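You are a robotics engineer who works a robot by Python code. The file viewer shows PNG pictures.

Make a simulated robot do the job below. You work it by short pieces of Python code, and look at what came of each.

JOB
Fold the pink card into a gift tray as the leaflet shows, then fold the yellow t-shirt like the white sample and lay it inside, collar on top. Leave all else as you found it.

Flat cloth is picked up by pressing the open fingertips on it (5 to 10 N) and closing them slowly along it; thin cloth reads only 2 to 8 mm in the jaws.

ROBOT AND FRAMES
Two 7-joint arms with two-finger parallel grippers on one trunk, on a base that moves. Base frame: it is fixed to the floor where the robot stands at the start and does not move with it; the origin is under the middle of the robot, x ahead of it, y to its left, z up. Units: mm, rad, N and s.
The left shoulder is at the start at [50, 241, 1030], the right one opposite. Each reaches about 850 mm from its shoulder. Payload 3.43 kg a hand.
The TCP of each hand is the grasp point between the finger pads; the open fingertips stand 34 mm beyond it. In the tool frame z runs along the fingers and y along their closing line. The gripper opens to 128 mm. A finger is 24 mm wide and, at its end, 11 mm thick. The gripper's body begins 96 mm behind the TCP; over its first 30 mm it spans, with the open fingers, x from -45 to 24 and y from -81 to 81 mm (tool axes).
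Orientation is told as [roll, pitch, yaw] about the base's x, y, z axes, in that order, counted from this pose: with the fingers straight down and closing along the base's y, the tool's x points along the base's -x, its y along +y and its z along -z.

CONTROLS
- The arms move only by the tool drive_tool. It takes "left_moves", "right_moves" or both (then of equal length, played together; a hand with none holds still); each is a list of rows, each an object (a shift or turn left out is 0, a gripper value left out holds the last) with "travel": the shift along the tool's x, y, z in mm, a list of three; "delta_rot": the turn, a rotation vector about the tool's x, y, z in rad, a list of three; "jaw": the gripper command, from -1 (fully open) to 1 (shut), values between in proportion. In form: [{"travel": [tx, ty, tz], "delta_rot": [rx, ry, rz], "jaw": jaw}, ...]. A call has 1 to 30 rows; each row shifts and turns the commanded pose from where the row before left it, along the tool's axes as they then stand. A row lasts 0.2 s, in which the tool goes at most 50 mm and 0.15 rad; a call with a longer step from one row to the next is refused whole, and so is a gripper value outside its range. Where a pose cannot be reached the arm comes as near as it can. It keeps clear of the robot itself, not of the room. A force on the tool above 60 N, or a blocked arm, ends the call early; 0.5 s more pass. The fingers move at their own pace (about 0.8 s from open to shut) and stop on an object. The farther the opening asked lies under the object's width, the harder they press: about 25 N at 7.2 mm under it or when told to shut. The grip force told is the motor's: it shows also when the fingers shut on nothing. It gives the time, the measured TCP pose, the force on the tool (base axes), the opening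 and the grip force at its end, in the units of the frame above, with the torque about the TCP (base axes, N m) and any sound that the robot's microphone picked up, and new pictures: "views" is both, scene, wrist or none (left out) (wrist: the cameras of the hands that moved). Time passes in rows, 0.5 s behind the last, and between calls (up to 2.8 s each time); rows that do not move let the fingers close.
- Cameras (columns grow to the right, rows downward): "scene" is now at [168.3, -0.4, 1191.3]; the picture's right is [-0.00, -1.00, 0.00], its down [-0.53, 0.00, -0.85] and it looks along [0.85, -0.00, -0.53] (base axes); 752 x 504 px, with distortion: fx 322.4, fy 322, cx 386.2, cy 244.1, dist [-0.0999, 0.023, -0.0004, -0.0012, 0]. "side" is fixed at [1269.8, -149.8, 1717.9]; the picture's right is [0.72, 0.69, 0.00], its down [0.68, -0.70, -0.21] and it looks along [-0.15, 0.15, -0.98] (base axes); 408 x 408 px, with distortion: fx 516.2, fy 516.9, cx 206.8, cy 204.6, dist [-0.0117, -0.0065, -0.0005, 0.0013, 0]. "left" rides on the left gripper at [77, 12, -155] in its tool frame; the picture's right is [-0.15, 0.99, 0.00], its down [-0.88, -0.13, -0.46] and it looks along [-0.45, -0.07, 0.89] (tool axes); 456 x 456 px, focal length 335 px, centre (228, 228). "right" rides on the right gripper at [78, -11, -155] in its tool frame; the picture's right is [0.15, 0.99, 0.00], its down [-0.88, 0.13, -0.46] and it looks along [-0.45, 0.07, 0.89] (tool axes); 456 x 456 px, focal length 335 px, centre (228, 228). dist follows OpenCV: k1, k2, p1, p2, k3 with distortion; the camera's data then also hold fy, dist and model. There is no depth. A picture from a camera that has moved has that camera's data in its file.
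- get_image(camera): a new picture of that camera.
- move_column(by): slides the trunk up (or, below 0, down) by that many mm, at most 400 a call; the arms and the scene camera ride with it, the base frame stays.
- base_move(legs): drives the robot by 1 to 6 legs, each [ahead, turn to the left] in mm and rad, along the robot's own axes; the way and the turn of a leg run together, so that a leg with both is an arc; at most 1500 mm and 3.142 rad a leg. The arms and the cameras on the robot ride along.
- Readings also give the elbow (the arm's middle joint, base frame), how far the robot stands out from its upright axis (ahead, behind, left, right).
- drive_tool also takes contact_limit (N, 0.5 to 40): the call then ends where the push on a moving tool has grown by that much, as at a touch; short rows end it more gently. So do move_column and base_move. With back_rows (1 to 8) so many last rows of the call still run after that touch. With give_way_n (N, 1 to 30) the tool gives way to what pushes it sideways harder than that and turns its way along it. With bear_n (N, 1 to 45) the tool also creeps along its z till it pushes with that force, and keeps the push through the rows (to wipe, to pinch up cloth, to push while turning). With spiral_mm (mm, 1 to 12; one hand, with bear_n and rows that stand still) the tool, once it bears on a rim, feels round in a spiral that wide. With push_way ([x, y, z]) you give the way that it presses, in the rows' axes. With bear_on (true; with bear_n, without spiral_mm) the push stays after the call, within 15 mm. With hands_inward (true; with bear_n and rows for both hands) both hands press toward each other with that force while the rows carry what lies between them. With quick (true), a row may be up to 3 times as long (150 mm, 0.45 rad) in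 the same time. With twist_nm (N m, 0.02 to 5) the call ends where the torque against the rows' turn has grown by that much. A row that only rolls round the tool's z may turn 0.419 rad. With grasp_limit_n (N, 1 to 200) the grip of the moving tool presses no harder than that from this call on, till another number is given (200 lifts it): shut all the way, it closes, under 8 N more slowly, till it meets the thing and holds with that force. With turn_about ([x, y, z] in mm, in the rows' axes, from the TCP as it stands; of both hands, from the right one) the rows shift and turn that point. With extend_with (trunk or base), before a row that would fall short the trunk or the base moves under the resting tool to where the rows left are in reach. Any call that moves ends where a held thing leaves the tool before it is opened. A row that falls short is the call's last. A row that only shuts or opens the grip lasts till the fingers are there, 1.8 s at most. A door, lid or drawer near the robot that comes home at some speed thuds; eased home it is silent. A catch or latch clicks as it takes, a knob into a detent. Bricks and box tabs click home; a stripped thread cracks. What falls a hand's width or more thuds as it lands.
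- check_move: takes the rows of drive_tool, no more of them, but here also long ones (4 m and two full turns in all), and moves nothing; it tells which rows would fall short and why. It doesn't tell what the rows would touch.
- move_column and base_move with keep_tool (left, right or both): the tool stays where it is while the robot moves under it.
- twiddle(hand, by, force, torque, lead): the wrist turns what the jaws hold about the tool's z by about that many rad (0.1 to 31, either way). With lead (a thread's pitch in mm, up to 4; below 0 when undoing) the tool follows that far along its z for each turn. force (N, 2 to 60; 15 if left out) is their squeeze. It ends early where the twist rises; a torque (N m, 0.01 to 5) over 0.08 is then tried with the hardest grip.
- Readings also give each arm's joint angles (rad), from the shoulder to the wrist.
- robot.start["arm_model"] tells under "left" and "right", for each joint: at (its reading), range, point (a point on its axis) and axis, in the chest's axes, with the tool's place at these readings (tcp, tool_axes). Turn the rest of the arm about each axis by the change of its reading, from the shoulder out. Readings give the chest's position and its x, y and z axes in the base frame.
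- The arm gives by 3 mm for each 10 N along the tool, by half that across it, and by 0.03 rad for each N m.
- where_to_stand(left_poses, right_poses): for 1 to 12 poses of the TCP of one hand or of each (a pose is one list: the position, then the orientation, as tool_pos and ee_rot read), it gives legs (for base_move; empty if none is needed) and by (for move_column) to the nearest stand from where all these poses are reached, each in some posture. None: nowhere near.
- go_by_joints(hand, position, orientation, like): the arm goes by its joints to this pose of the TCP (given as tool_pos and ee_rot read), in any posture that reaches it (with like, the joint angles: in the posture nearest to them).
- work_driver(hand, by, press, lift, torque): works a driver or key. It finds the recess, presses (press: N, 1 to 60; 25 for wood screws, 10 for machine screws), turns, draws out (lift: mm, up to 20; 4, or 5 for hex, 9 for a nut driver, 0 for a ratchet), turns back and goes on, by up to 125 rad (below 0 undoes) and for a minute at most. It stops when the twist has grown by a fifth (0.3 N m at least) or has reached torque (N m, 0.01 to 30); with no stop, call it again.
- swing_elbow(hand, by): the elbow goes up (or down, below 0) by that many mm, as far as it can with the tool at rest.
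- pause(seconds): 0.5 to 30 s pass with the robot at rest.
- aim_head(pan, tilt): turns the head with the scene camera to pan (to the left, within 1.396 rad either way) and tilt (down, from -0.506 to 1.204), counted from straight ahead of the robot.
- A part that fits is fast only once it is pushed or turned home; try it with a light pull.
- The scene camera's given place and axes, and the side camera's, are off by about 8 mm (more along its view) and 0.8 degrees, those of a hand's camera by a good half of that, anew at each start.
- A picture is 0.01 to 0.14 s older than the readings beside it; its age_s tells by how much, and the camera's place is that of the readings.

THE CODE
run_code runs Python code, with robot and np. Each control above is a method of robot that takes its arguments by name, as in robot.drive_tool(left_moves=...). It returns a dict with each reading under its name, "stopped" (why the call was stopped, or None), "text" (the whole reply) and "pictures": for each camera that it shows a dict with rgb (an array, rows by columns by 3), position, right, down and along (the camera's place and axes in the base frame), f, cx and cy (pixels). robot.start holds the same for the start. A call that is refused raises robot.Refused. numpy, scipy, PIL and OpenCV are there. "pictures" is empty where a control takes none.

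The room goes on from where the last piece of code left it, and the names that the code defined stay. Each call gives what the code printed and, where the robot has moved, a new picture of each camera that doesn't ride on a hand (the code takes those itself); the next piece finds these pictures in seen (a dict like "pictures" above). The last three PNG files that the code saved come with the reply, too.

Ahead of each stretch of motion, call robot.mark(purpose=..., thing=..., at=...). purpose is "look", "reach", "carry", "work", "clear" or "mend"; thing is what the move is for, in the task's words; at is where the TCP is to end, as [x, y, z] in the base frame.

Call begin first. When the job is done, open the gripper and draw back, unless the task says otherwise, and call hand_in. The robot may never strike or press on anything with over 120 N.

Request:
begin()

```text
The code runs in /workdir/runs/start0.
t: 0.0
left_tool_pos: [410.7, 158.3, 1043.6]
left_ee_rot: [0.002, -0.002, 0.0]
left_wrist_force: [0.0, 0.0, 0.0]
left_ft_torque: [0.0, 0.0, 0.0]
left_grip_width: 128.0
left_grasp_force: 0.0
left_joint angles: [2.396, 0.586, -1.874, 1.637, -0.892, 1.717, -2.149]
left_elbow: [237.0, 397.0, 1224.0]
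right_tool_pos: [347.5, -133.5, 1034.2]
right_ee_rot: [0.0, -0.002, 0.005]
right_wrist_force: [0.0, 0.0, 0.0]
right_ft_torque: [0.0, 0.0, 0.0]
right_grip_width: 128.0
right_grasp_force: 0.2
right_joint angles: [2.372, 0.628, -1.717, 1.861, -0.862, 1.707, -1.913]
right_elbow: [235.0, -407.0, 1217.0]
trunk travel left (down, up): [-201.0, 200.0]
robot x, y, heading: [-2.4, 1.0, -0.003]
stands out: [460.0, 280.0, 470.0, 470.0]
chest position: [-0.0, 0.0, 1030.2]
chest axes: [[1.0, 0.0, 0.0], [0.0, 1.0, 0.0], [0.0, 0.0, 1.0]]
head pan, tilt: [-0.003, 0.564]
at 0 s; pictures: scene, side
```

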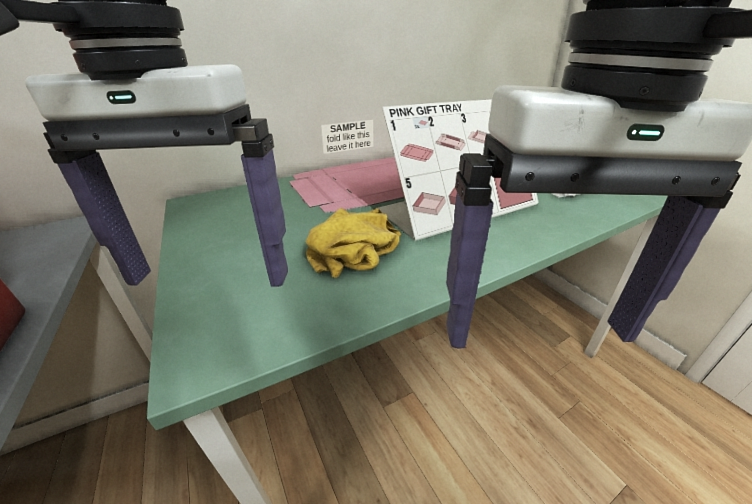

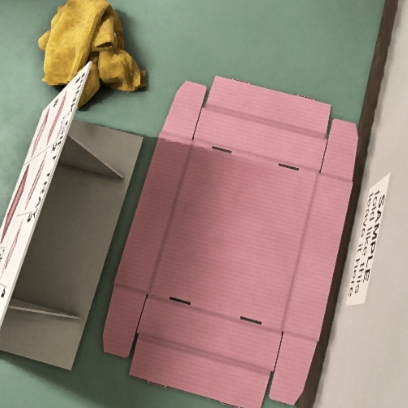

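```python
from PIL import Image
import cv2
print(robot.start.keys())
for k,v in robot.start.items():
    if k not in ('pictures','text'): print(k, v)
def save(p,name,scale=1,crop=None):
    im=p['rgb'] if isinstance(p,dict) else p
    if crop: im=im[crop[1]:crop[3],crop[0]:crop[2]]
    I=Image.fromarray(np.ascontiguousarray(im).astype(np.uint8))
    if scale!=1: I=I.resize((int(I.width*scale),int(I.height*scale)),Image.LANCZOS)
    I.save(name)
r=robot.get_image(camera='left'); print(r.keys()); print(r['text'])
L=r['pictures']['left']; print({k:v for k,v in L.items() if k!='rgb'})
R=robot.get_image(camera='right')['pictures']['right']
save(L,'l.png',2);save(R,'r.png',2)
S=robot.start['pictures']['scene']
print({k:v for k,v in S.items() if k!='rgb'})
save(S,'s.png',4,(270,80,600,300))
```

```text
dict_keys(['stopped', 'text', 't', 'left_tool_pos', 'left_ee_rot', 'left_wrist_force', 'left_ft_torque', 'left_grip_width', 'left_grasp_force', 'left_joint angles', 'left_elbow', 'right_tool_pos', 'right_ee_rot', 'right_wrist_force', 'right_ft_torque', 'right_grip_width', 'right_grasp_force', 'right_joint angles', 'right_elbow', 'trunk travel left (down, up)', 'robot x, y, heading', 'stands out', 'chest position', 'chest axes', 'head pan, tilt', 'pictures', 'arm_model'])
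stopped None
t 0.0
left_tool_pos [410.7, 158.3, 1043.6]
left_ee_rot [0.002, -0.002, 0.0]
left_wrist_force [0.0, 0.0, 0.0]
left_ft_torque [0.0, 0.0, 0.0]
left_grip_width 128.0
left_grasp_force 0.0
left_joint angles [2.396, 0.586, -1.874, 1.637, -0.892, 1.717, -2.149]
left_elbow [237.0, 397.0, 1224.0]
right_tool_pos [347.5, -133.5, 1034.2]
right_ee_rot [0.0, -0.002, 0.005]
right_wrist_force [0.0, 0.0, 0.0]
right_ft_torque [0.0, 0.0, 0.0]
right_grip_width 128.0
right_grasp_force 0.2
right_joint angles [2.372, 0.628, -1.717, 1.861, -0.862, 1.707, -1.913]
right_elbow [235.0, -407.0, 1217.0]
trunk travel left (down, up) [-201.0, 200.0]
robot x, y, heading [-2.4, 1.0, -0.003]
stands out [460.0, 280.0, 470.0, 470.0]
chest position [-0.0, 0.0, 1030.2]
chest axes [[1.0, 0.0, 0.0], [0.0, 1.0, 0.0], [0.0, 0.0, 1.0]]
head pan, tilt [-0.003, 0.564]
arm_model {'left': {'at': [2.39704, 0.58643, -1.87483, 1.63677, -0.89117, 1.71671, -2.14798], 'range': [[-1.15192, 2.96706], [-0.40143, 2.56563], [-2.56563, 2.56563], [0.03491, 2.51327], [-2.86234, 2.86234], [-2.00713, 2.00713], [-3.00197, 3.00197]], 'point': [[50.0, 176.8, 0.0], [50.0, 241.2, 0.0], [102.5, 292.6, 57.0], [236.6, 396.8, 193.6], [300.4, 327.1, 219.9], [410.4, 157.9, 249.4], [410.5, 158.0, 194.4]], 'axis': [[0.0, -1.0, 0.0], [-0.7353, 0.0, 0.6777], [-0.5645, -0.5533, -0.6125], [0.5894, 0.2493, -0.7684], [-0.5394, 0.8295, -0.1446], [0.8382, 0.5454, 0.0019], [-0.0011, -0.0017, 1.0]], 'slides': [False, False, False, False, False, False, False], 'tcp': [410.7, 158.3, 13.4], 'tool_axes': [[-1.0, 0.0004, -0.0011], [0.0004, 1.0, 0.0017], [0.0011, 0.0017, -1.0]]}, 'right': {'at': [2.37103, 0.62762, -1.71793, 1.86052, -0.86237, 1.70658, -1.91253], 'range': [[-1.15192, 2.96706], [-0.40143, 2.56563], [-2.56563, 2.56563], [0.03491, 2.51327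], [-2.86234, 2.86234], [-2.00713, 2.00713], [-3.00197, 3.00197]], 'point': [[50.0, -176.7, 0.0], [50.0, -241.1, 0.0], [102.4, -295.8, 54.0], [235.0, -407.2, 186.3], [280.1, -324.1, 212.3], [346.9, -133.4, 240.0], [347.1, -133.4, 185.0]], 'axis': [[0.0, -1.0, 0.0], [0.7176, 0.0, -0.6965], [0.5637, -0.5873, 0.5808], [-0.6499, 0.1186, 0.7507], [0.3275, 0.9351, 0.1357], [-0.9437, 0.3309, -0.0026], [0.0025, -0.0005, -1.0]], 'slides': [False, False, False, False, False, False, False], 'tcp': [347.5, -133.5, 4.0], 'tool_axes': [[-1.0, -0.0046, -0.0025], [-0.0046, 1.0, -0.0006], [0.0025, -0.0005, -1.0]]}}
dict_keys(['stopped', 'text', 'taken', 'pictures'])
taken
{'position': array([ 332.5,  169.9, 1198.8]), 'right': array([1.473e-01, 9.891e-01, 7.000e-04]), 'down': array([ 0.88  , -0.1313,  0.4566]), 'along': array([ 0.4517, -0.0666, -0.8896]), 'f': 335.4, 'cx': 228.0, 'cy': 228.0, 'age_s': 0.081}
{'position': array([ 1.6830e+02, -4.0000e-01,  1.1913e+03]), 'right': array([-0.004, -1.   ,  0.   ]), 'down': array([-0.5344,  0.0022, -0.8452]), 'along': array([ 0.8452, -0.0034, -0.5344]), 'f': 322.4, 'cx': 386.2, 'cy': 244.1, 'fy': 322.0, 'dist': array([-0.0999,  0.023 , -0.0004, -0.0012,  0.    ]), 'model': 'radial', 'age_s': 0.089}
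at 0 s; pictures: l.png, r.png, s.png
```

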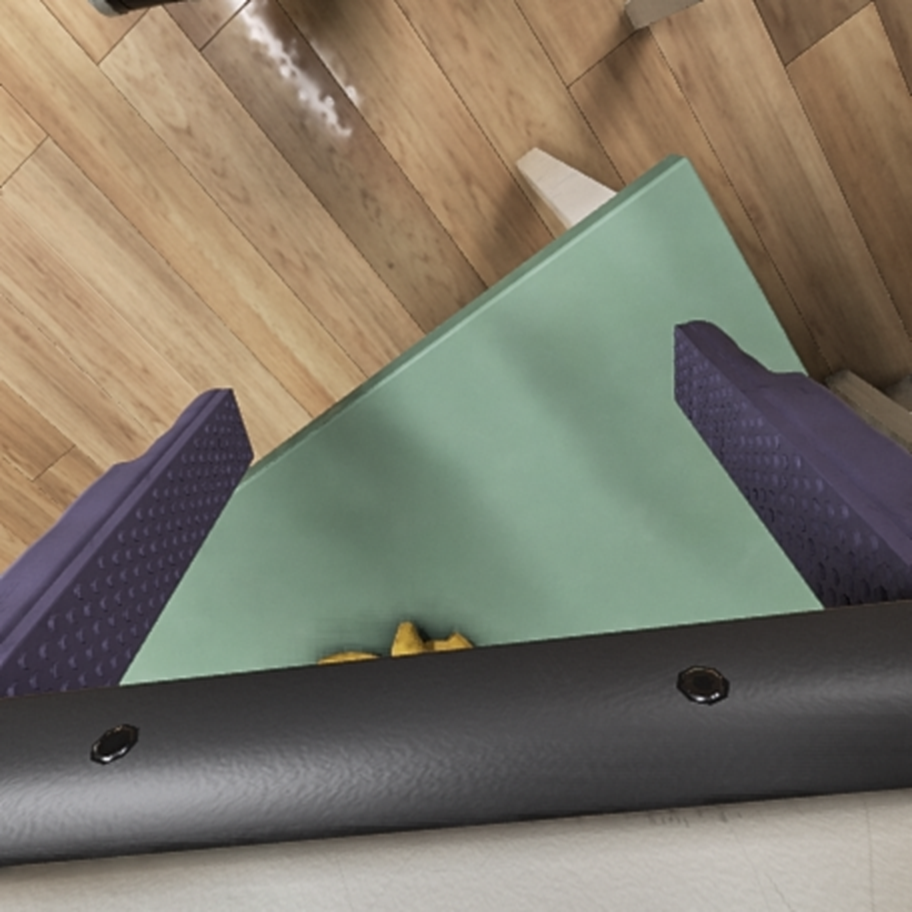

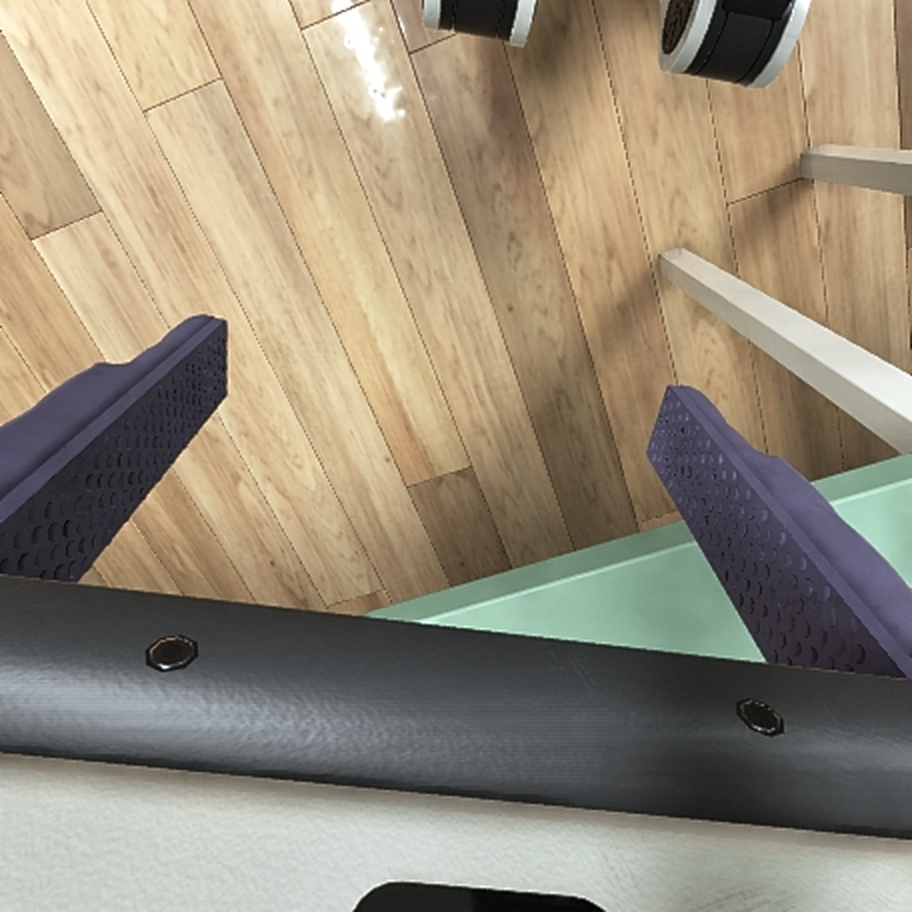

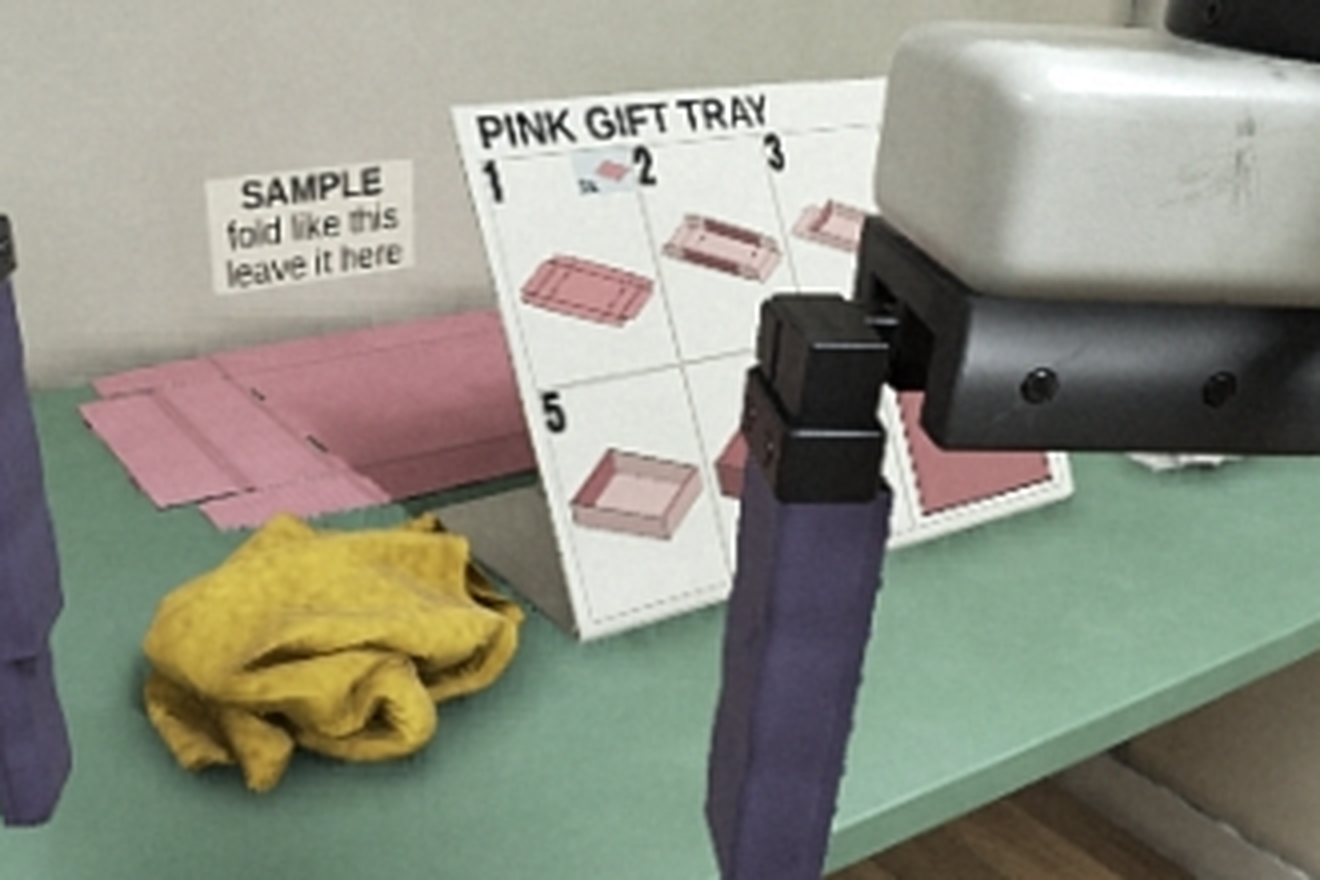

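```python
def ray(p,u,v):
    fx=p['f']; fy=p.get('fy',fx)
    K=np.array([[fx,0,p['cx']],[0,fy,p['cy']],[0,0,1.]])
    d=p.get('dist',None)
    if d is not None:
        x,y=cv2.undistortPointsIter(np.array([[[u,v]]],float),K,np.array(d,float),None,None,(3,100,1e-9))[0,0]
    else: x,y=(u-p['cx'])/fx,(v-p['cy'])/fy
    r=np.array(p['along'])+x*np.array(p['right'])+y*np.array(p['down'])
    return np.array(p['position'],float), r/np.linalg.norm(r)
def onz(p,u,v,z):
    o,r=ray(p,u,v); return o+r*(z-o[2])/r[2]
def proj(p,P):
    P=np.atleast_2d(np.array(P,float))-np.array(p['position'])
    c=np.stack([P@np.array(p['right']),P@np.array(p['down']),P@np.array(p['along'])],1)
    x=c[:,0]/c[:,2]; y=c[:,1]/c[:,2]
    d=p.get('dist',None)
    if d is not None:
        k1,k2,p1,p2,k3=d; r2=x*x+y*y; f=1+k1*r2+k2*r2*r2+k3*r2**3
        x,y=x*f+2*p1*x*y+p2*(r2+2*x*x), y*f+p1*(r2+2*y*y)+2*p2*x*y
    return np.stack([p['f']*x+p['cx'],p.get('fy',p['f'])*y+p['cy']],1)
def tri(*obs):
    A=np.zeros((3,3));b=np.zeros(3);rs=[]
    for p,u,v in obs:
        o,r=ray(p,u,v);M=np.eye(3)-np.outer(r,r);A+=M;b+=M@o;rs.append((o,M))
    X=np.linalg.solve(A,b)
    return X,[round(float(np.linalg.norm(M@(X-o))),1) for o,M in rs]
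np.set_printoptions(precision=1,suppress=True,linewidth=160)
D=robot.start['pictures']['side']
print(tri((S,157,430),(L,342,78)))
print('corner',tri((S,270+80/4,80+407/4),(D,331,104)))
print('corner',tri((S,270+163/4,80+507/4),(D,215,76)))
print('corner',tri((S,270+93/4,80+381/4),(D,357,123)))
save(D,'d.png',3)
save(S,'s.png',2)
```

```text
(array([373. , 299.6, 772.2]), [2.3, 2.3])
corner (array([1165. ,  305. ,  801.8]), [7.4, 7.4])
corner (array([967.4, 194.5, 804.9]), [9.5, 9.5])
corner (array([1225.5,  309.5,  802.1]), [6.9, 6.9])
at 0 s; pictures: d.png, s.png
```

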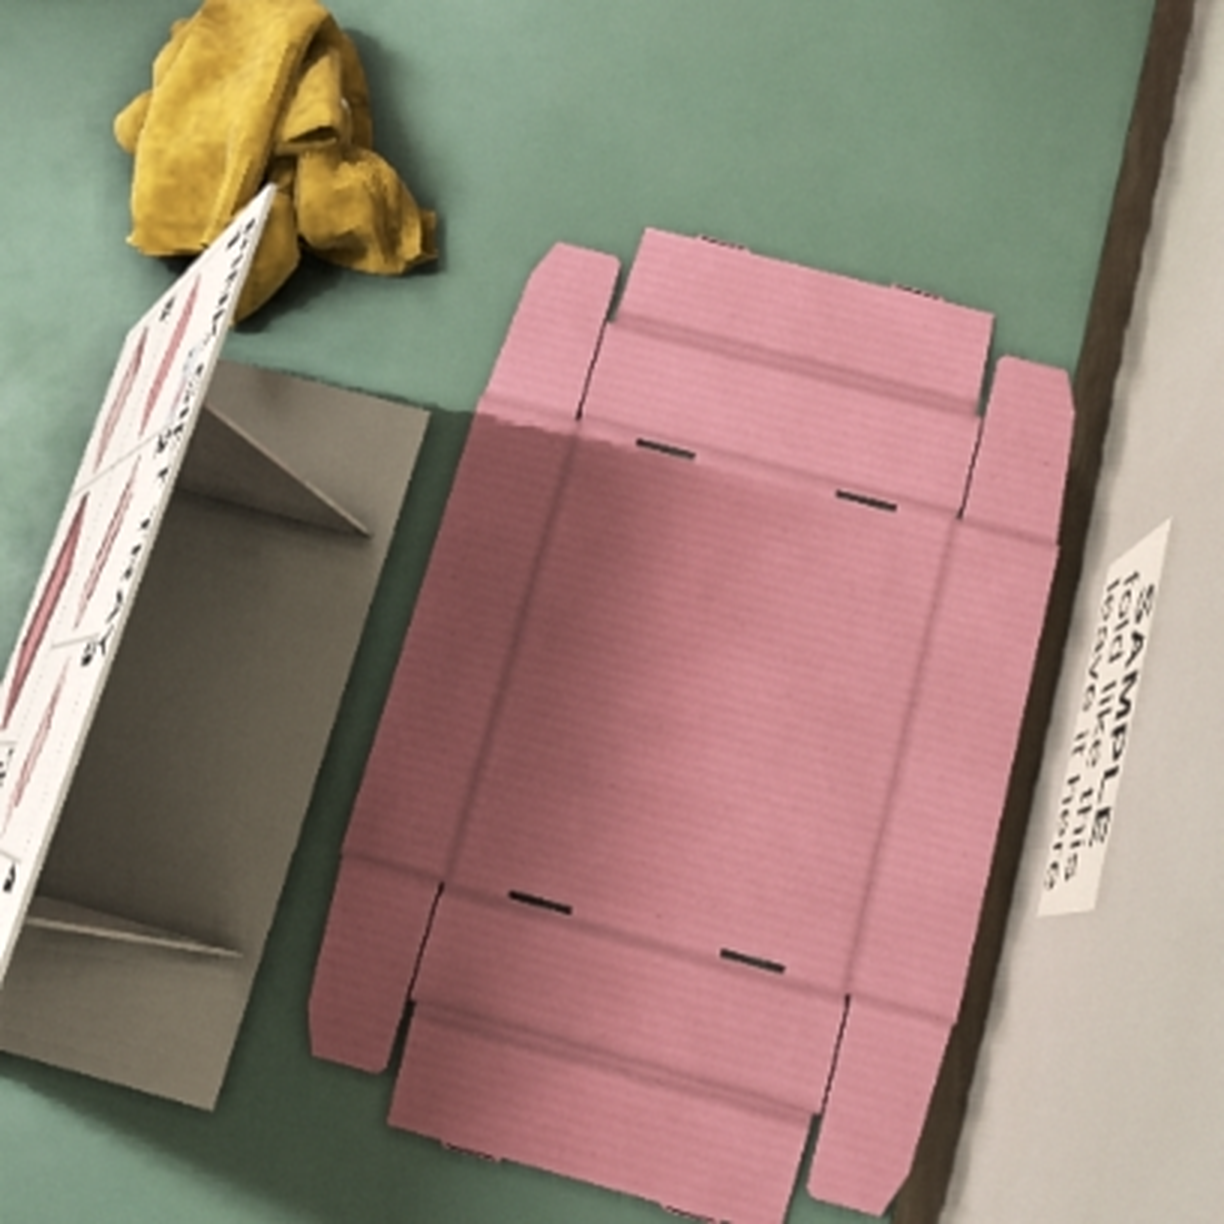

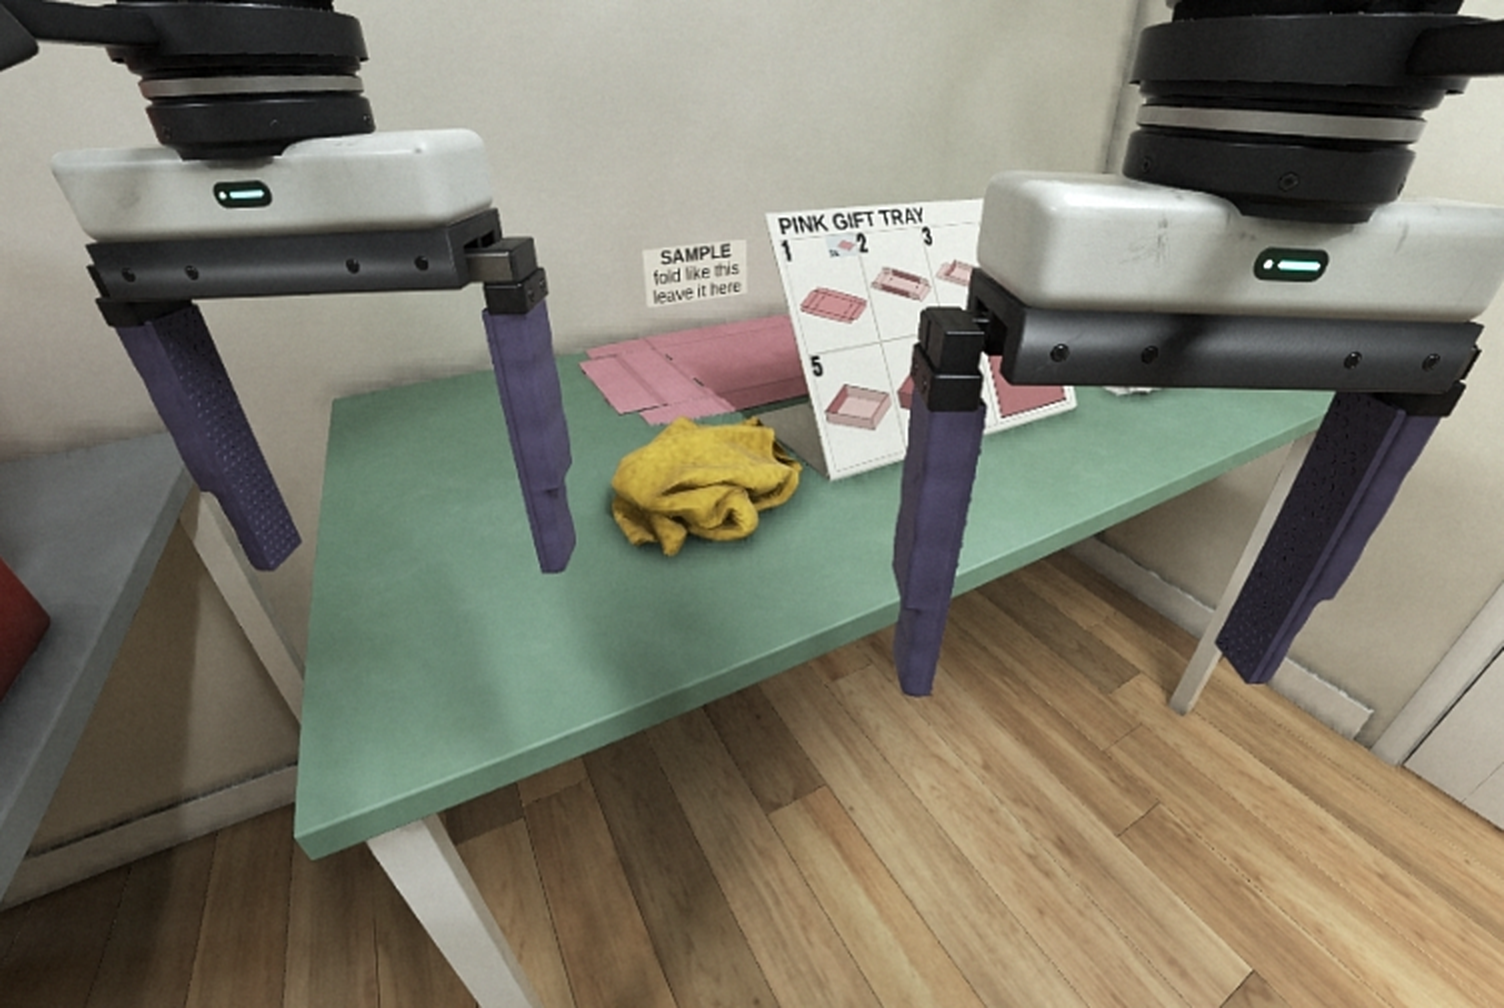

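```python
TZ=800
for n,(u,v) in dict(fl=(296/2,838/2),bl=(333/2,399/2),fr=(1325/2,412/2),f2=(890/2,598/2),b2=(585/2,350/2),leafL=(831/2,478/2),leafR=(1076/2,407/2),sample=(1130/2,392/2)).items():
    print(n,onz(S,u,v,TZ))
for n,(u,v) in dict(b1=(580,418),b2=(961,517),b3=(848,995),b4=(442,884),e1=(646,228),e2=(993,314),e3=(389,1124),s1=(479,402),s2=(1058,546),s3=(952,1024),s4=(342,855),lf1=(430,410),lf2=(214,1110),tb1=(1157,0),tb2=(890,1220)).items():
    print(n,onz(D,u/3,v/3,TZ))
print('leaf top',tri((S,766/2,212/2),(D,274/3,184/3)))
def ortho(p,z,c,ax,ay,w,h,res=1.0):
    # image: columns along ax, rows along -ay
    us=(np.arange(int(w/res))*res-w/2); vs=(h/2-np.arange(int(h/res))*res)
    U,V=np.meshgrid(us,vs)
    P=np.array([c[0],c[1],z])+U[...,None]*np.array([ax[0],ax[1],0])+V[...,None]*np.array([ay[0],ay[1],0])
    uv=proj(p,P.reshape(-1,3)).reshape(U.shape+(2,)).astype(np.float32)
    dep=(P-np.array(p['position']))@np.array(p['along'])
    im=cv2.remap(p['rgb'],uv[...,0],uv[...,1],cv2.INTER_CUBIC)
    im[dep<=20]=0
    return im
a=ortho(S,TZ,(1000,-100),(0,-1),(1,0),2400,1800,2);b=ortho(D,TZ,(1000,-100),(0,-1),(1,0),2400,1800,2)
m=b.sum(2)>0;a[m]=(a[m]*0.3+b[m]*0.7).astype(np.uint8)
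save(a,'o.png')
```

```text
fl [371.2 301.3 800. ]
bl [1047.1  672.7  800. ]
fr [1001.7 -850.8  800. ]
f2 [ 601.8 -107.9  800. ]
b2 [1241.7  323.2  800. ]
leafL [809.2 -71.3 800. ]
leafR [1007.8 -448.3  800. ]
sample [1064.9 -560.5  800. ]
b1 [1027.    65.6  800. ]
b2 [1240.2  182.4  800. ]
b3 [1381.9  -77.3  800. ]
b4 [1168.7 -195.4  800. ]
e1 [968.  186.6 800. ]
e2 [1166.8  296.6  800. ]
e3 [1242.5 -310.8  800. ]
s1 [974.1  29.3 800. ]
s2 [1295.1  209.8  800. ]
s3 [1435.8  -47.8  800. ]
s4 [1114.5 -224.5  800. ]
lf1 [955.8   4.4 800. ]
lf2 [1165.5 -374.9  800. ]
tb1 [1098.8  541.   800. ]
tb2 [1481.3 -151.8  800. ]
leaf top (array([ 920.8,   -5.7, 1074.1]), [9.3, 9.3])
at 0 s; pictures: o.png
```

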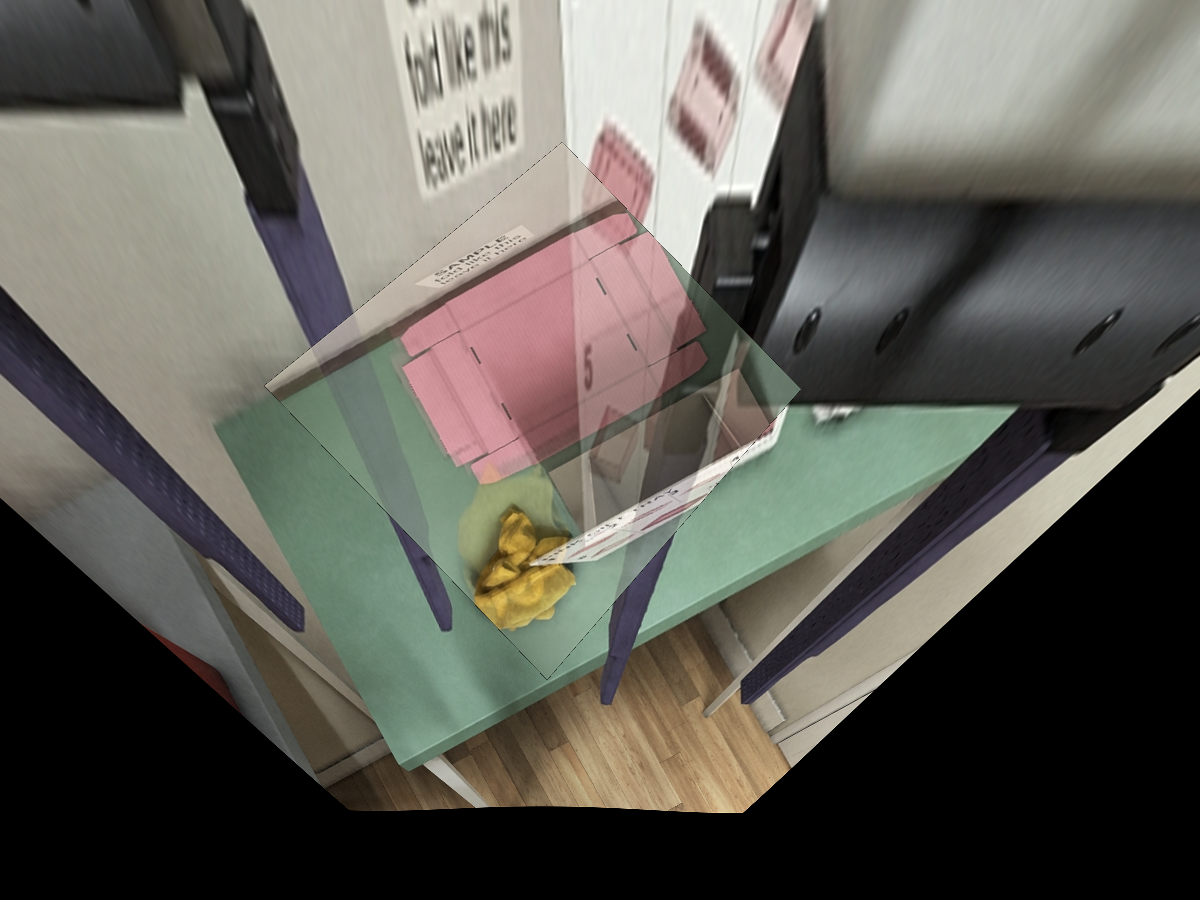

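```python
TH=0.501
O=np.array([371.2,301.3,0]);EX=np.array([np.cos(TH),np.sin(TH),0]);EY=np.array([-np.sin(TH),np.cos(TH),0]);EZ=np.array([0,0,1.])
RT=np.stack([EX,EY,EZ],1)
def T2B(p): return O+RT@np.array(p,float)
def B2T(p): return RT.T@(np.array(p,float)-O)
print('robot',B2T([0,0,0]))
for n,(u,v) in dict(legR=(1183,712),wallR=(1370,765),wallR2=(1500,835),wallR3=(1100,575)).items(): print(n,B2T(onz(S,u/2,v/2,0)))
print('leg L',B2T(onz(L,530/2,160/2,0)),B2T(onz(R,670/2,262/2,0)))
print('other leg',B2T(onz(R,805/2,165/2,0)))
print('wheels',onz(R,480/2,40/2,30),onz(R,720/2,80/2,30))
for X,Y,Z in [(740,-670,850),(600,-670,850),(600,-200,850)]:
    p=list(T2B([X,Y+150,Z]))+[0,0,TH];q=list(T2B([X,Y-150,Z]))+[0,0,TH]
    r=robot.where_to_stand(left_poses=[p],right_poses=[q]);print(r['text'])
```

```text
robot [-470.3  -86.     0. ]
legR [   19.1 -1440.7     0. ]
wallR [ -293.7 -1672.4     0. ]
wallR2 [ -504.5 -1720.5     0. ]
wallR3 [  447.5 -1686.2     0. ]
leg L [ 32.7 -41.9   0. ] [ 42.  -76.4   0. ]
other leg [-35.7 162.    0. ]
wheels [ 172.8 -126.6   30. ] [169.2 239.8  30. ]
legs: None
by: None
legs: None
by: None
legs: None
by: None
at 0 s; pictures: scene, side
```

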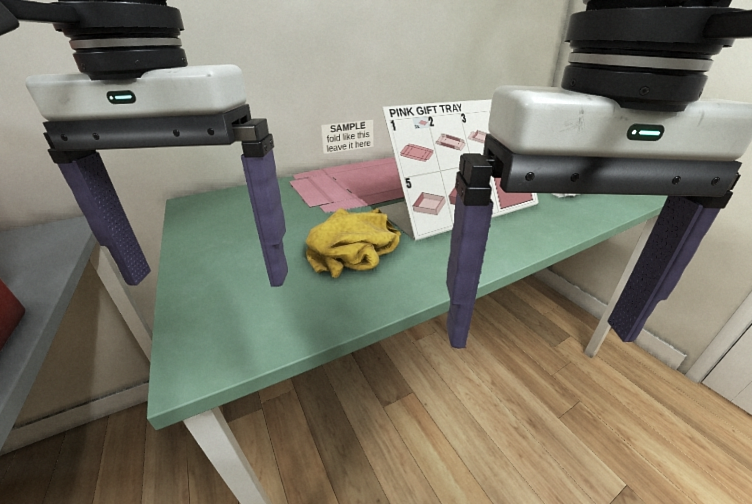

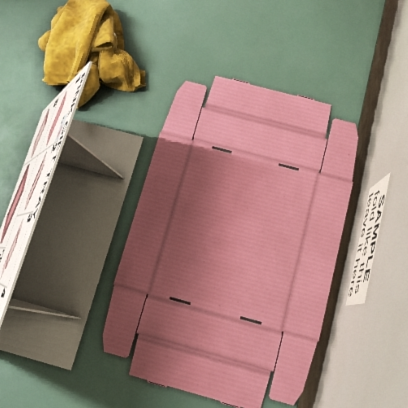

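```python
from scipy.spatial.transform import Rotation as Rot, Slerp
R0=np.diag([-1.,1,-1])
st=dict(robot.start)
def upd(r):
    global st
    for k,v in r.items():
        if k!='pictures': st[k]=v
    return r
def rpy2R(e): return Rot.from_euler('xyz',e).as_matrix()@R0
def R2rpy(R): return Rot.from_matrix(R@R0.T).as_euler('xyz')
def pose(h): return np.array(st[h+'_tool_pos'],float), rpy2R(st[h+'_ee_rot'])
def jaw(w): return float(np.clip(1-2*w/128.,-1,1))
def rows_from(p0,R0_,ps,Rs,js=None):
    rows=[];p,R=p0,R0_
    for i,(q,Q) in enumerate(zip(ps,Rs)):
        row={'travel':[float(x) for x in R.T@(q-p)],'delta_rot':[float(x) for x in Rot.from_matrix(R.T@Q).as_rotvec()]}
        if js is not None and js[i] is not None: row['jaw']=js[i]
        rows.append(row);p,R=q,Q
    return rows
def show(r=None):
    r=r or st
    print('t',r['t'],'stopped',r['stopped'])
    for h in('left','right'):
        print(h,'T',B2T(r[h+'_tool_pos']),'rpy',np.round(r[h+'_ee_rot'],3).tolist(),'F(T)',RT.T@np.array(r[h+'_wrist_force']),'w',r[h+'_grip_width'],'g',r[h+'_grasp_force'],'elb',B2T(r[h+'_elbow']))
    for k in r:
        if 'sound' in k or 'mean' in k: print(k,r[k])
robot.mark(purpose='look',thing='leaflet and white sample',at=[300,-400,1050])
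n=8
s=(1-np.cos(np.linspace(0,np.pi,n+1)[1:]))/2
mv={}
for h,t in(('left',[330,370,1060]),('right',[280,-370,1060])):
    p,R_=pose(h)
    mv[h]=rows_from(p,R_,[p+(np.array(t)-p)*k for k in s],[R_]*n)
r=upd(robot.drive_tool(left_moves=mv['left'],right_moves=mv['right']));print(r['text'])
r=upd(robot.move_column(by=150));print(r['text'])
```

```text
t: 1.9
left_tool_pos: [333.2, 361.6, 1058.6]
left_ee_rot: [-0.002, -0.002, -0.002]
left_wrist_force: [0.7, 0.4, 0.2]
left_ft_torque: [0.11, 0.13, 0.04]
left_grip_width: 128.0
left_grasp_force: 0.2
left_joint angles: [2.742, 1.148, -2.091, 1.82, -0.99, 2.007, -2.463]
left_elbow: [115.1, 517.0, 1157.0]
right_tool_pos: [286.5, -349.3, 1057.2]
right_ee_rot: [0.0, -0.002, 0.003]
right_wrist_force: [-0.7, 0.7, 0.9]
right_ft_torque: [-0.35, -0.15, 0.0]
right_grip_width: 128.0
right_grasp_force: 0.0
right_joint angles: [2.958, 1.197, -2.222, 1.972, -0.887, 2.012, -2.372]
right_elbow: [85.0, -524.0, 1153.0]
right hand out of reach, approached as far as the arm can: row 7 (row 7: joint 1, 6 at its end (1 is at the shoulder); short by 13.0 mm and 0.0 rad)
left joints allow a turn about the tool's z of: [0.524, -5.411]
right joints allow a turn about the tool's z of: [5.236, -0.524]
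trunk travel left (down, up): [-201.0, 200.0]
robot x, y, heading: [-2.4, 1.0, -0.003]
stands out: [380.0, 280.0, 590.0, 590.0]
chest position: [0.2, 0.0, 1029.5]
chest axes: [[1.0, 0.0, -0.0002], [0.0, 1.0, 0.0], [0.0002, 0.0, 1.0]]
head pan, tilt: [-0.003, 0.564]
t: 4.4
left_tool_pos: [333.1, 361.8, 1208.1]
left_ee_rot: [0.002, 0.0, 0.0]
left_wrist_force: [0.2, 0.0, 0.3]
left_ft_torque: [0.06, -0.12, -0.01]
left_grip_width: 128.0
left_grasp_force: 0.1
left_joint angles: [2.738, 1.148, -2.089, 1.822, -0.991, 2.009, -2.459]
left_elbow: [115.0, 517.0, 1307.0]
right_tool_pos: [286.5, -348.8, 1206.7]
right_ee_rot: [-0.002, -0.002, 0.002]
right_wrist_force: [-1.8, -0.3, 0.6]
right_ft_torque: [-0.09, -0.2, -0.13]
right_grip_width: 128.0
right_grasp_force: 0.1
right_joint angles: [2.962, 1.196, -2.225, 1.976, -0.887, 2.009, -2.37]
right_elbow: [85.0, -524.0, 1304.0]
trunk travel left (down, up): [-351.0, 50.0]
robot x, y, heading: [-2.4, 1.0, -0.003]
stands out: [380.0, 280.0, 590.0, 590.0]
chest position: [0.2, 0.0, 1179.5]
chest axes: [[1.0, 0.0, -0.0002], [0.0, 1.0, 0.0], [0.0002, 0.0, 1.0]]
head pan, tilt: [-0.003, 0.564]
at 4 s; pictures: scene, side
```

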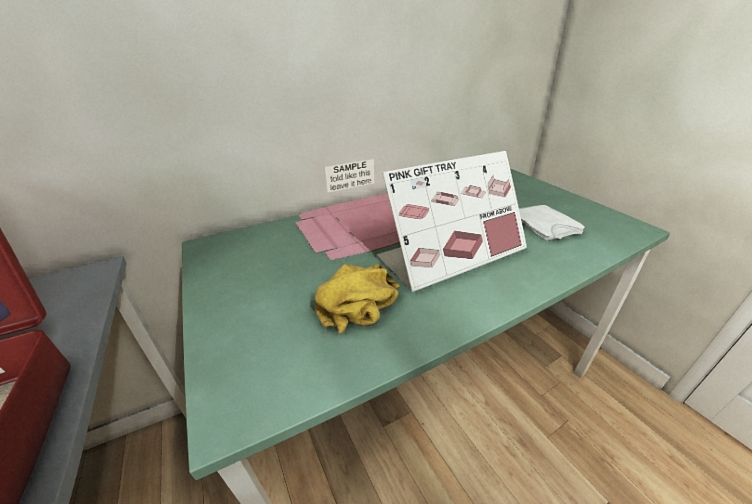

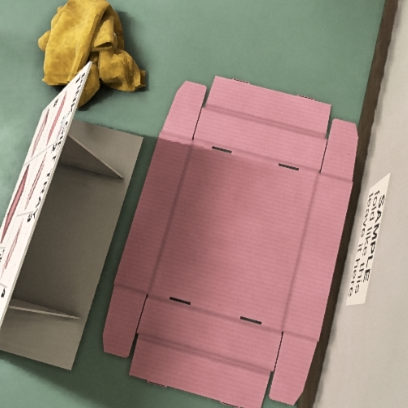

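```python
def shot(cam,n=1):
    ps=[robot.get_image(camera=cam)['pictures'][cam] for i in range(n)]
    p=dict(ps[-1]);p['rgb']=np.mean([q['rgb'] for q in ps],0).round().astype(np.uint8);return p
S1=shot('scene',4)
save(S1,'a.png',7,(375,140,600,300))
def orthoT(p,z,X0,X1,Y0,Y1,res=1.0,grid=100):
    c=T2B([(X0+X1)/2,(Y0+Y1)/2,0])
    im=ortho(p,z,c,-EY,EX,Y1-Y0,X1-X0,res).copy()
    if grid:
        for X in np.arange(np.ceil(X0/grid)*grid,X1,grid):
            v=int(round((X1-X)/res)); cv2.line(im,(0,v),(12,v),(255,0,0),1); cv2.putText(im,str(int(X)),(14,v+4),0,0.4,(255,0,0),1)
            for Y in np.arange(np.ceil(Y0/grid)*grid,Y1,grid):
                u=int(round((Y1-Y)/res)); cv2.drawMarker(im,(u,v),(0,0,255),cv2.MARKER_CROSS,5,1)
        for Y in np.arange(np.ceil(Y0/grid)*grid,Y1,grid):
            u=int(round((Y1-Y)/res)); cv2.line(im,(u,0),(u,12),(255,0,0),1); cv2.putText(im,str(int(Y)),(u-14,24),0,0.4,(255,0,0),1)
    return im
save(orthoT(S1,TZ,-100,900,-1600,200,1.5),'b.png')
Lh=shot('left');Rh=shot('right')
save(np.hstack([Lh['rgb'],Rh['rgb']]),'c.png',1.5)
```

```text
at 4 s; pictures: a.png, b.png, c.png
```

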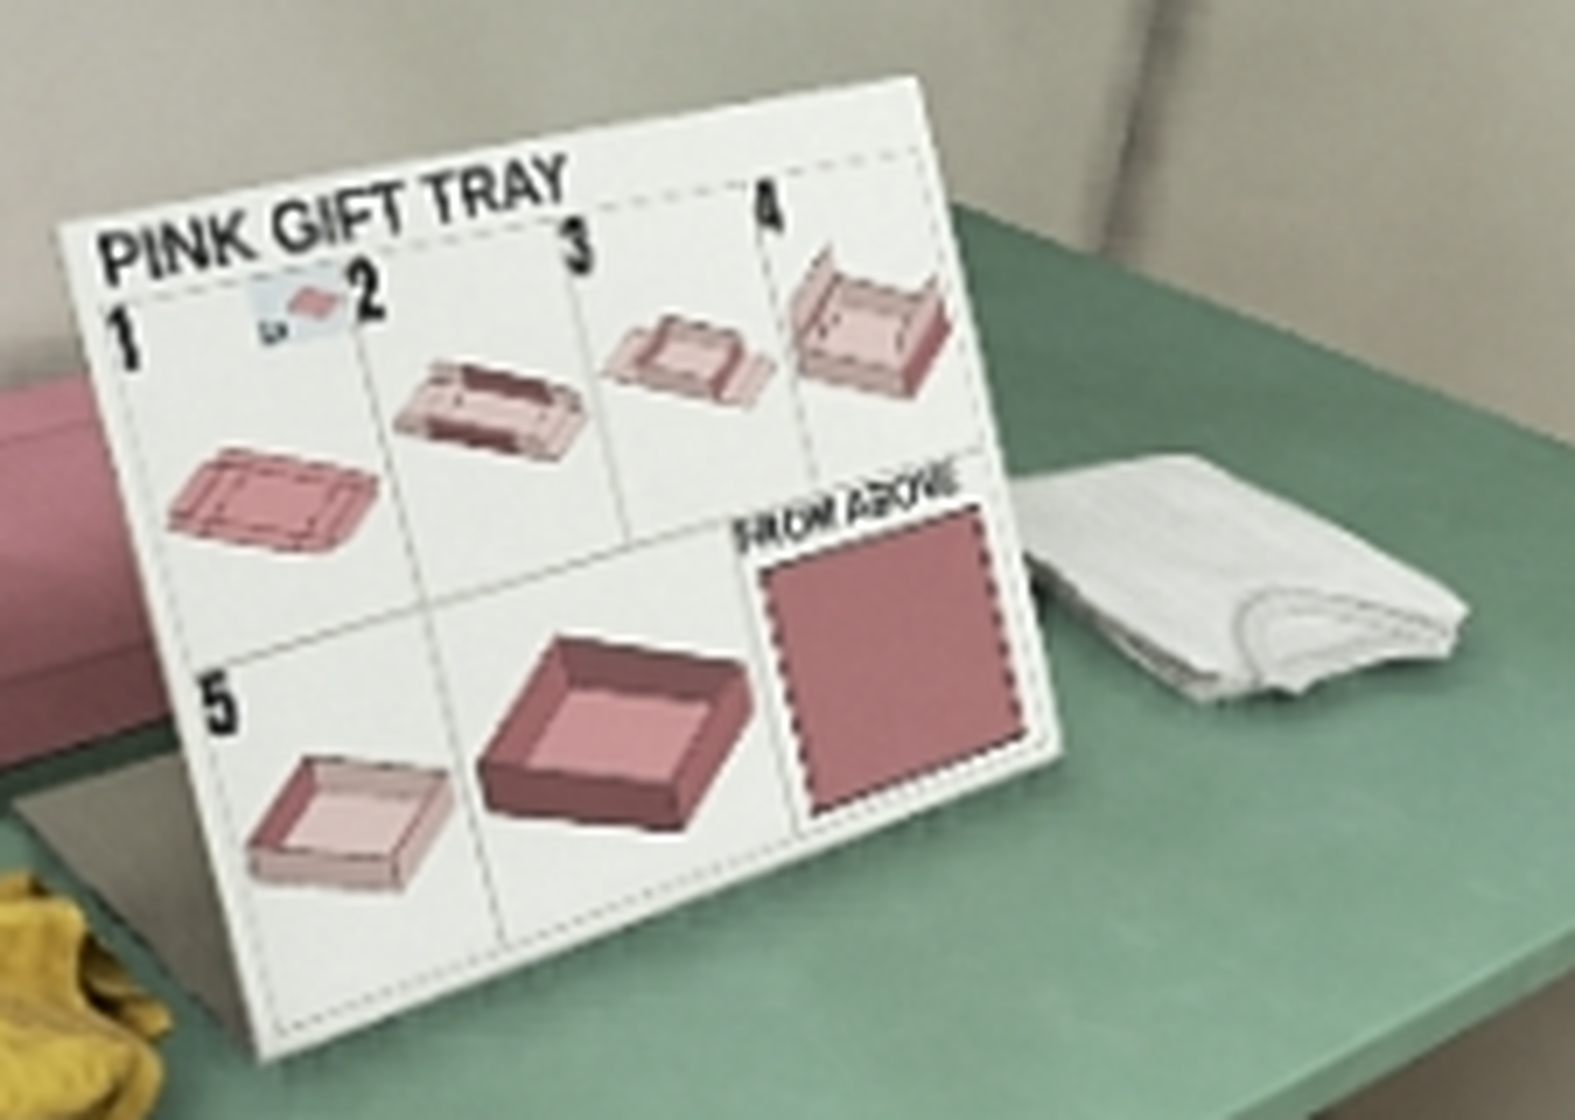

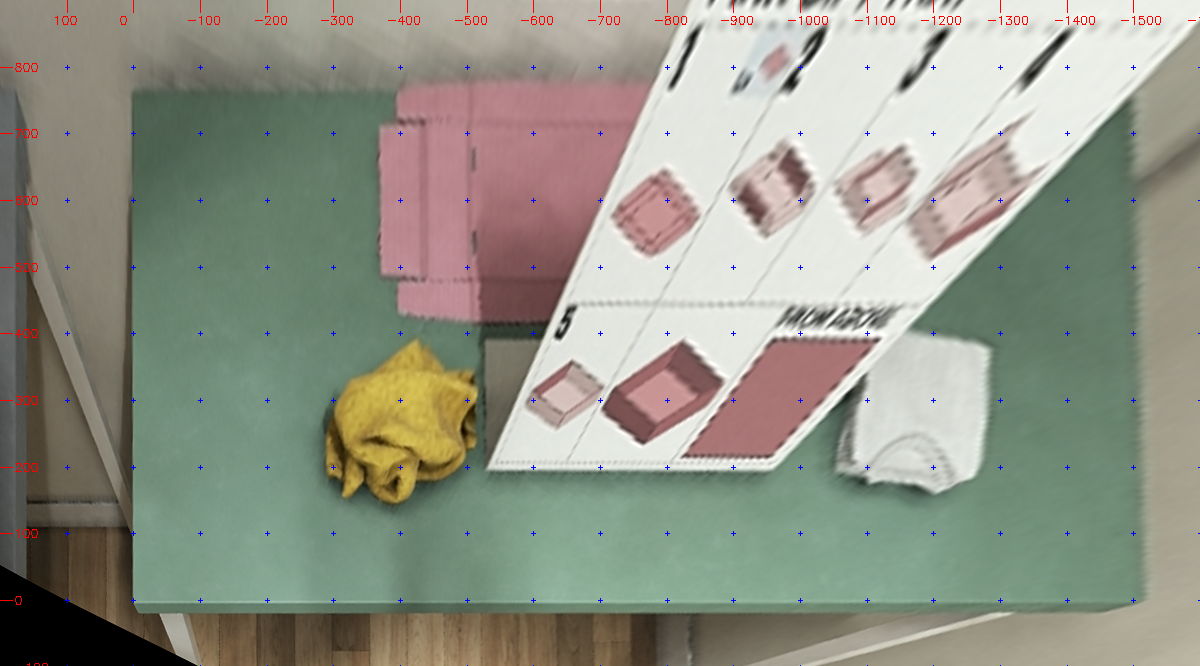

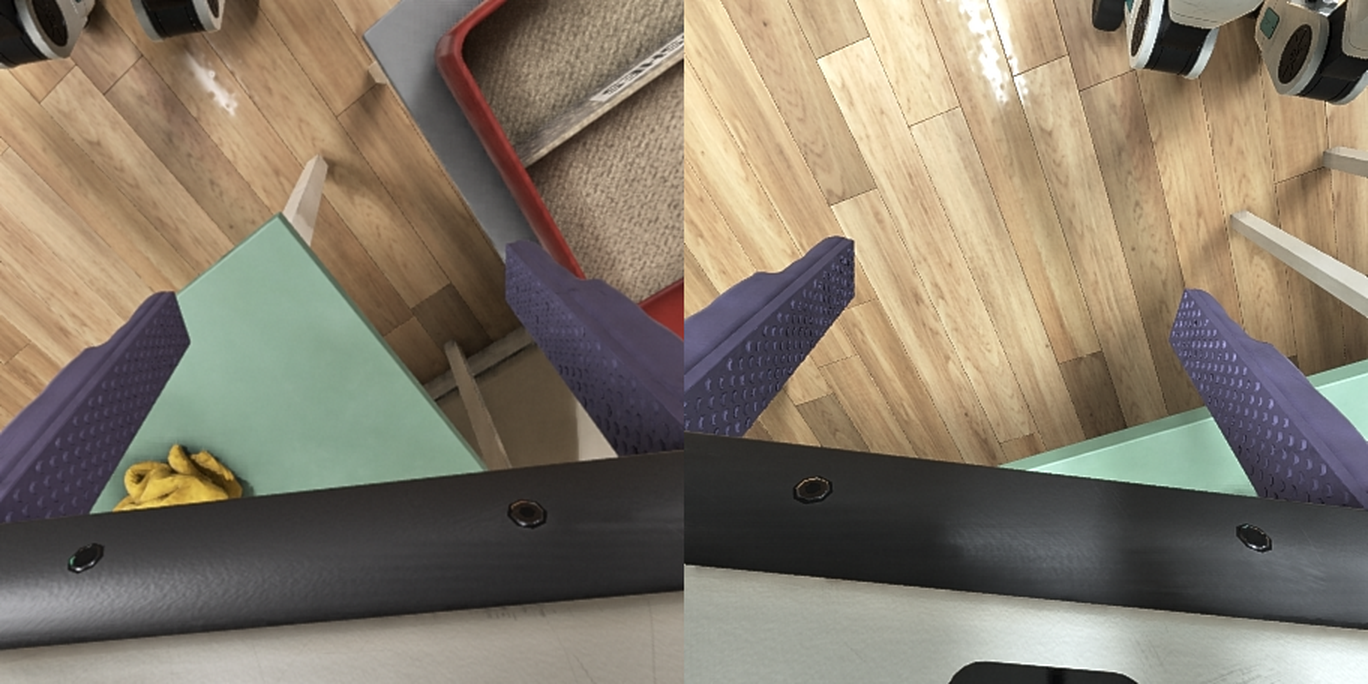

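```python
robot.mark(purpose='look',thing='way to the white sample',at=list(st['right_tool_pos']))
r=upd(robot.aim_head(pan=-1.2,tilt=0.65));print(r['text'])
```

```text
t: 6.2
left_tool_pos: [332.8, 361.7, 1208.8]
left_ee_rot: [0.002, -0.002, 0.0]
left_wrist_force: [0.1, -0.2, 0.3]
left_ft_torque: [0.11, -0.17, -0.05]
left_grip_width: 128.0
left_grasp_force: 0.0
left_joint angles: [2.738, 1.148, -2.087, 1.82, -0.99, 2.011, -2.459]
left_elbow: [115.0, 517.0, 1307.0]
right_tool_pos: [286.3, -348.9, 1207.3]
right_ee_rot: [-0.002, -0.002, 0.002]
right_wrist_force: [-1.8, -0.3, 0.5]
right_ft_torque: [-0.08, -0.18, -0.13]
right_grip_width: 128.0
right_grasp_force: 0.1
right_joint angles: [2.962, 1.194, -2.225, 1.974, -0.885, 2.011, -2.37]
right_elbow: [85.0, -524.0, 1304.0]
trunk travel left (down, up): [-351.0, 50.0]
robot x, y, heading: [-2.4, 1.0, -0.003]
stands out: [380.0, 280.0, 590.0, 590.0]
chest position: [0.0, 0.0, 1179.5]
chest axes: [[1.0, 0.0, 0.0], [0.0, 1.0, 0.0], [0.0, 0.0, 1.0]]
head pan, tilt: [-1.199, 0.651]
at 6 s; pictures: scene, side
```

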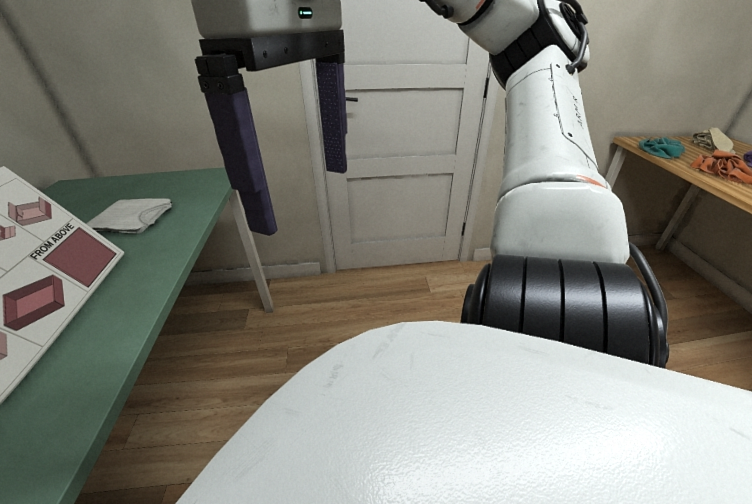

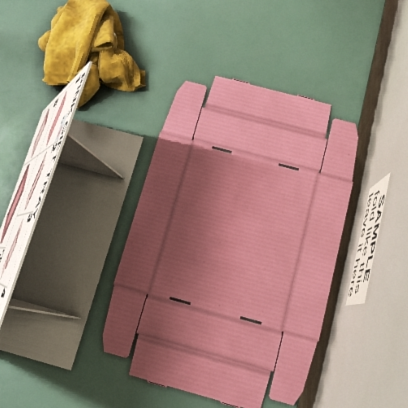

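```python
def rob():
    x,y,h=st['robot x, y, heading']; p=B2T([x,y,0]); return np.array([p[0],p[1],h-TH])
robot.mark(purpose='look',thing='white sample',at=list(T2B([60,-1150,1208])))
r=upd(robot.base_move(legs=[[0,-0.75],[400,0],[330,-0.317]]));print(r['text']);print(rob())
r=upd(robot.aim_head(pan=1.1,tilt=0.65))
S2=shot('scene',3);L2=shot('left',3)
save(L2,'a.png',2)
save(np.hstack([orthoT(S2,TZ+12,100,480,-1380,-980,0.6,50),orthoT(L2,TZ+12,100,480,-1380,-980,0.6,50)]),'b.png')
```

```text
t: 12.7
left_tool_pos: [965.0, -656.2, 1209.1]
left_ee_rot: [0.002, -0.002, -1.079]
left_wrist_force: [-1.0, -1.4, 0.2]
left_ft_torque: [0.31, -0.24, 0.04]
left_grip_width: 128.0
left_grasp_force: 0.1
left_joint angles: [2.737, 1.147, -2.084, 1.819, -0.99, 2.011, -2.459]
left_elbow: [998.0, -391.0, 1307.0]
right_tool_pos: [317.1, -950.9, 1207.5]
right_ee_rot: [-0.002, -0.002, -1.075]
right_wrist_force: [-0.5, 0.3, 0.4]
right_ft_torque: [-0.15, 0.04, 0.03]
right_grip_width: 128.0
right_grasp_force: 0.0
right_joint angles: [2.962, 1.192, -2.225, 1.974, -0.885, 2.011, -2.37]
right_elbow: [68.0, -856.0, 1304.0]
trunk travel left (down, up): [-351.0, 50.0]
robot x, y, heading: [488.1, -533.9, -1.079]
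stands out: [380.0, 280.0, 580.0, 590.0]
chest position: [488.8, -533.5, 1179.5]
chest axes: [[0.4731, -0.881, -0.0004], [0.881, 0.4731, -0.0001], [0.0003, -0.0003, 1.0]]
head pan, tilt: [-1.199, 0.651]
[-298.6 -788.7   -1.6]
at 15 s; pictures: scene, side, a.png, b.png
```

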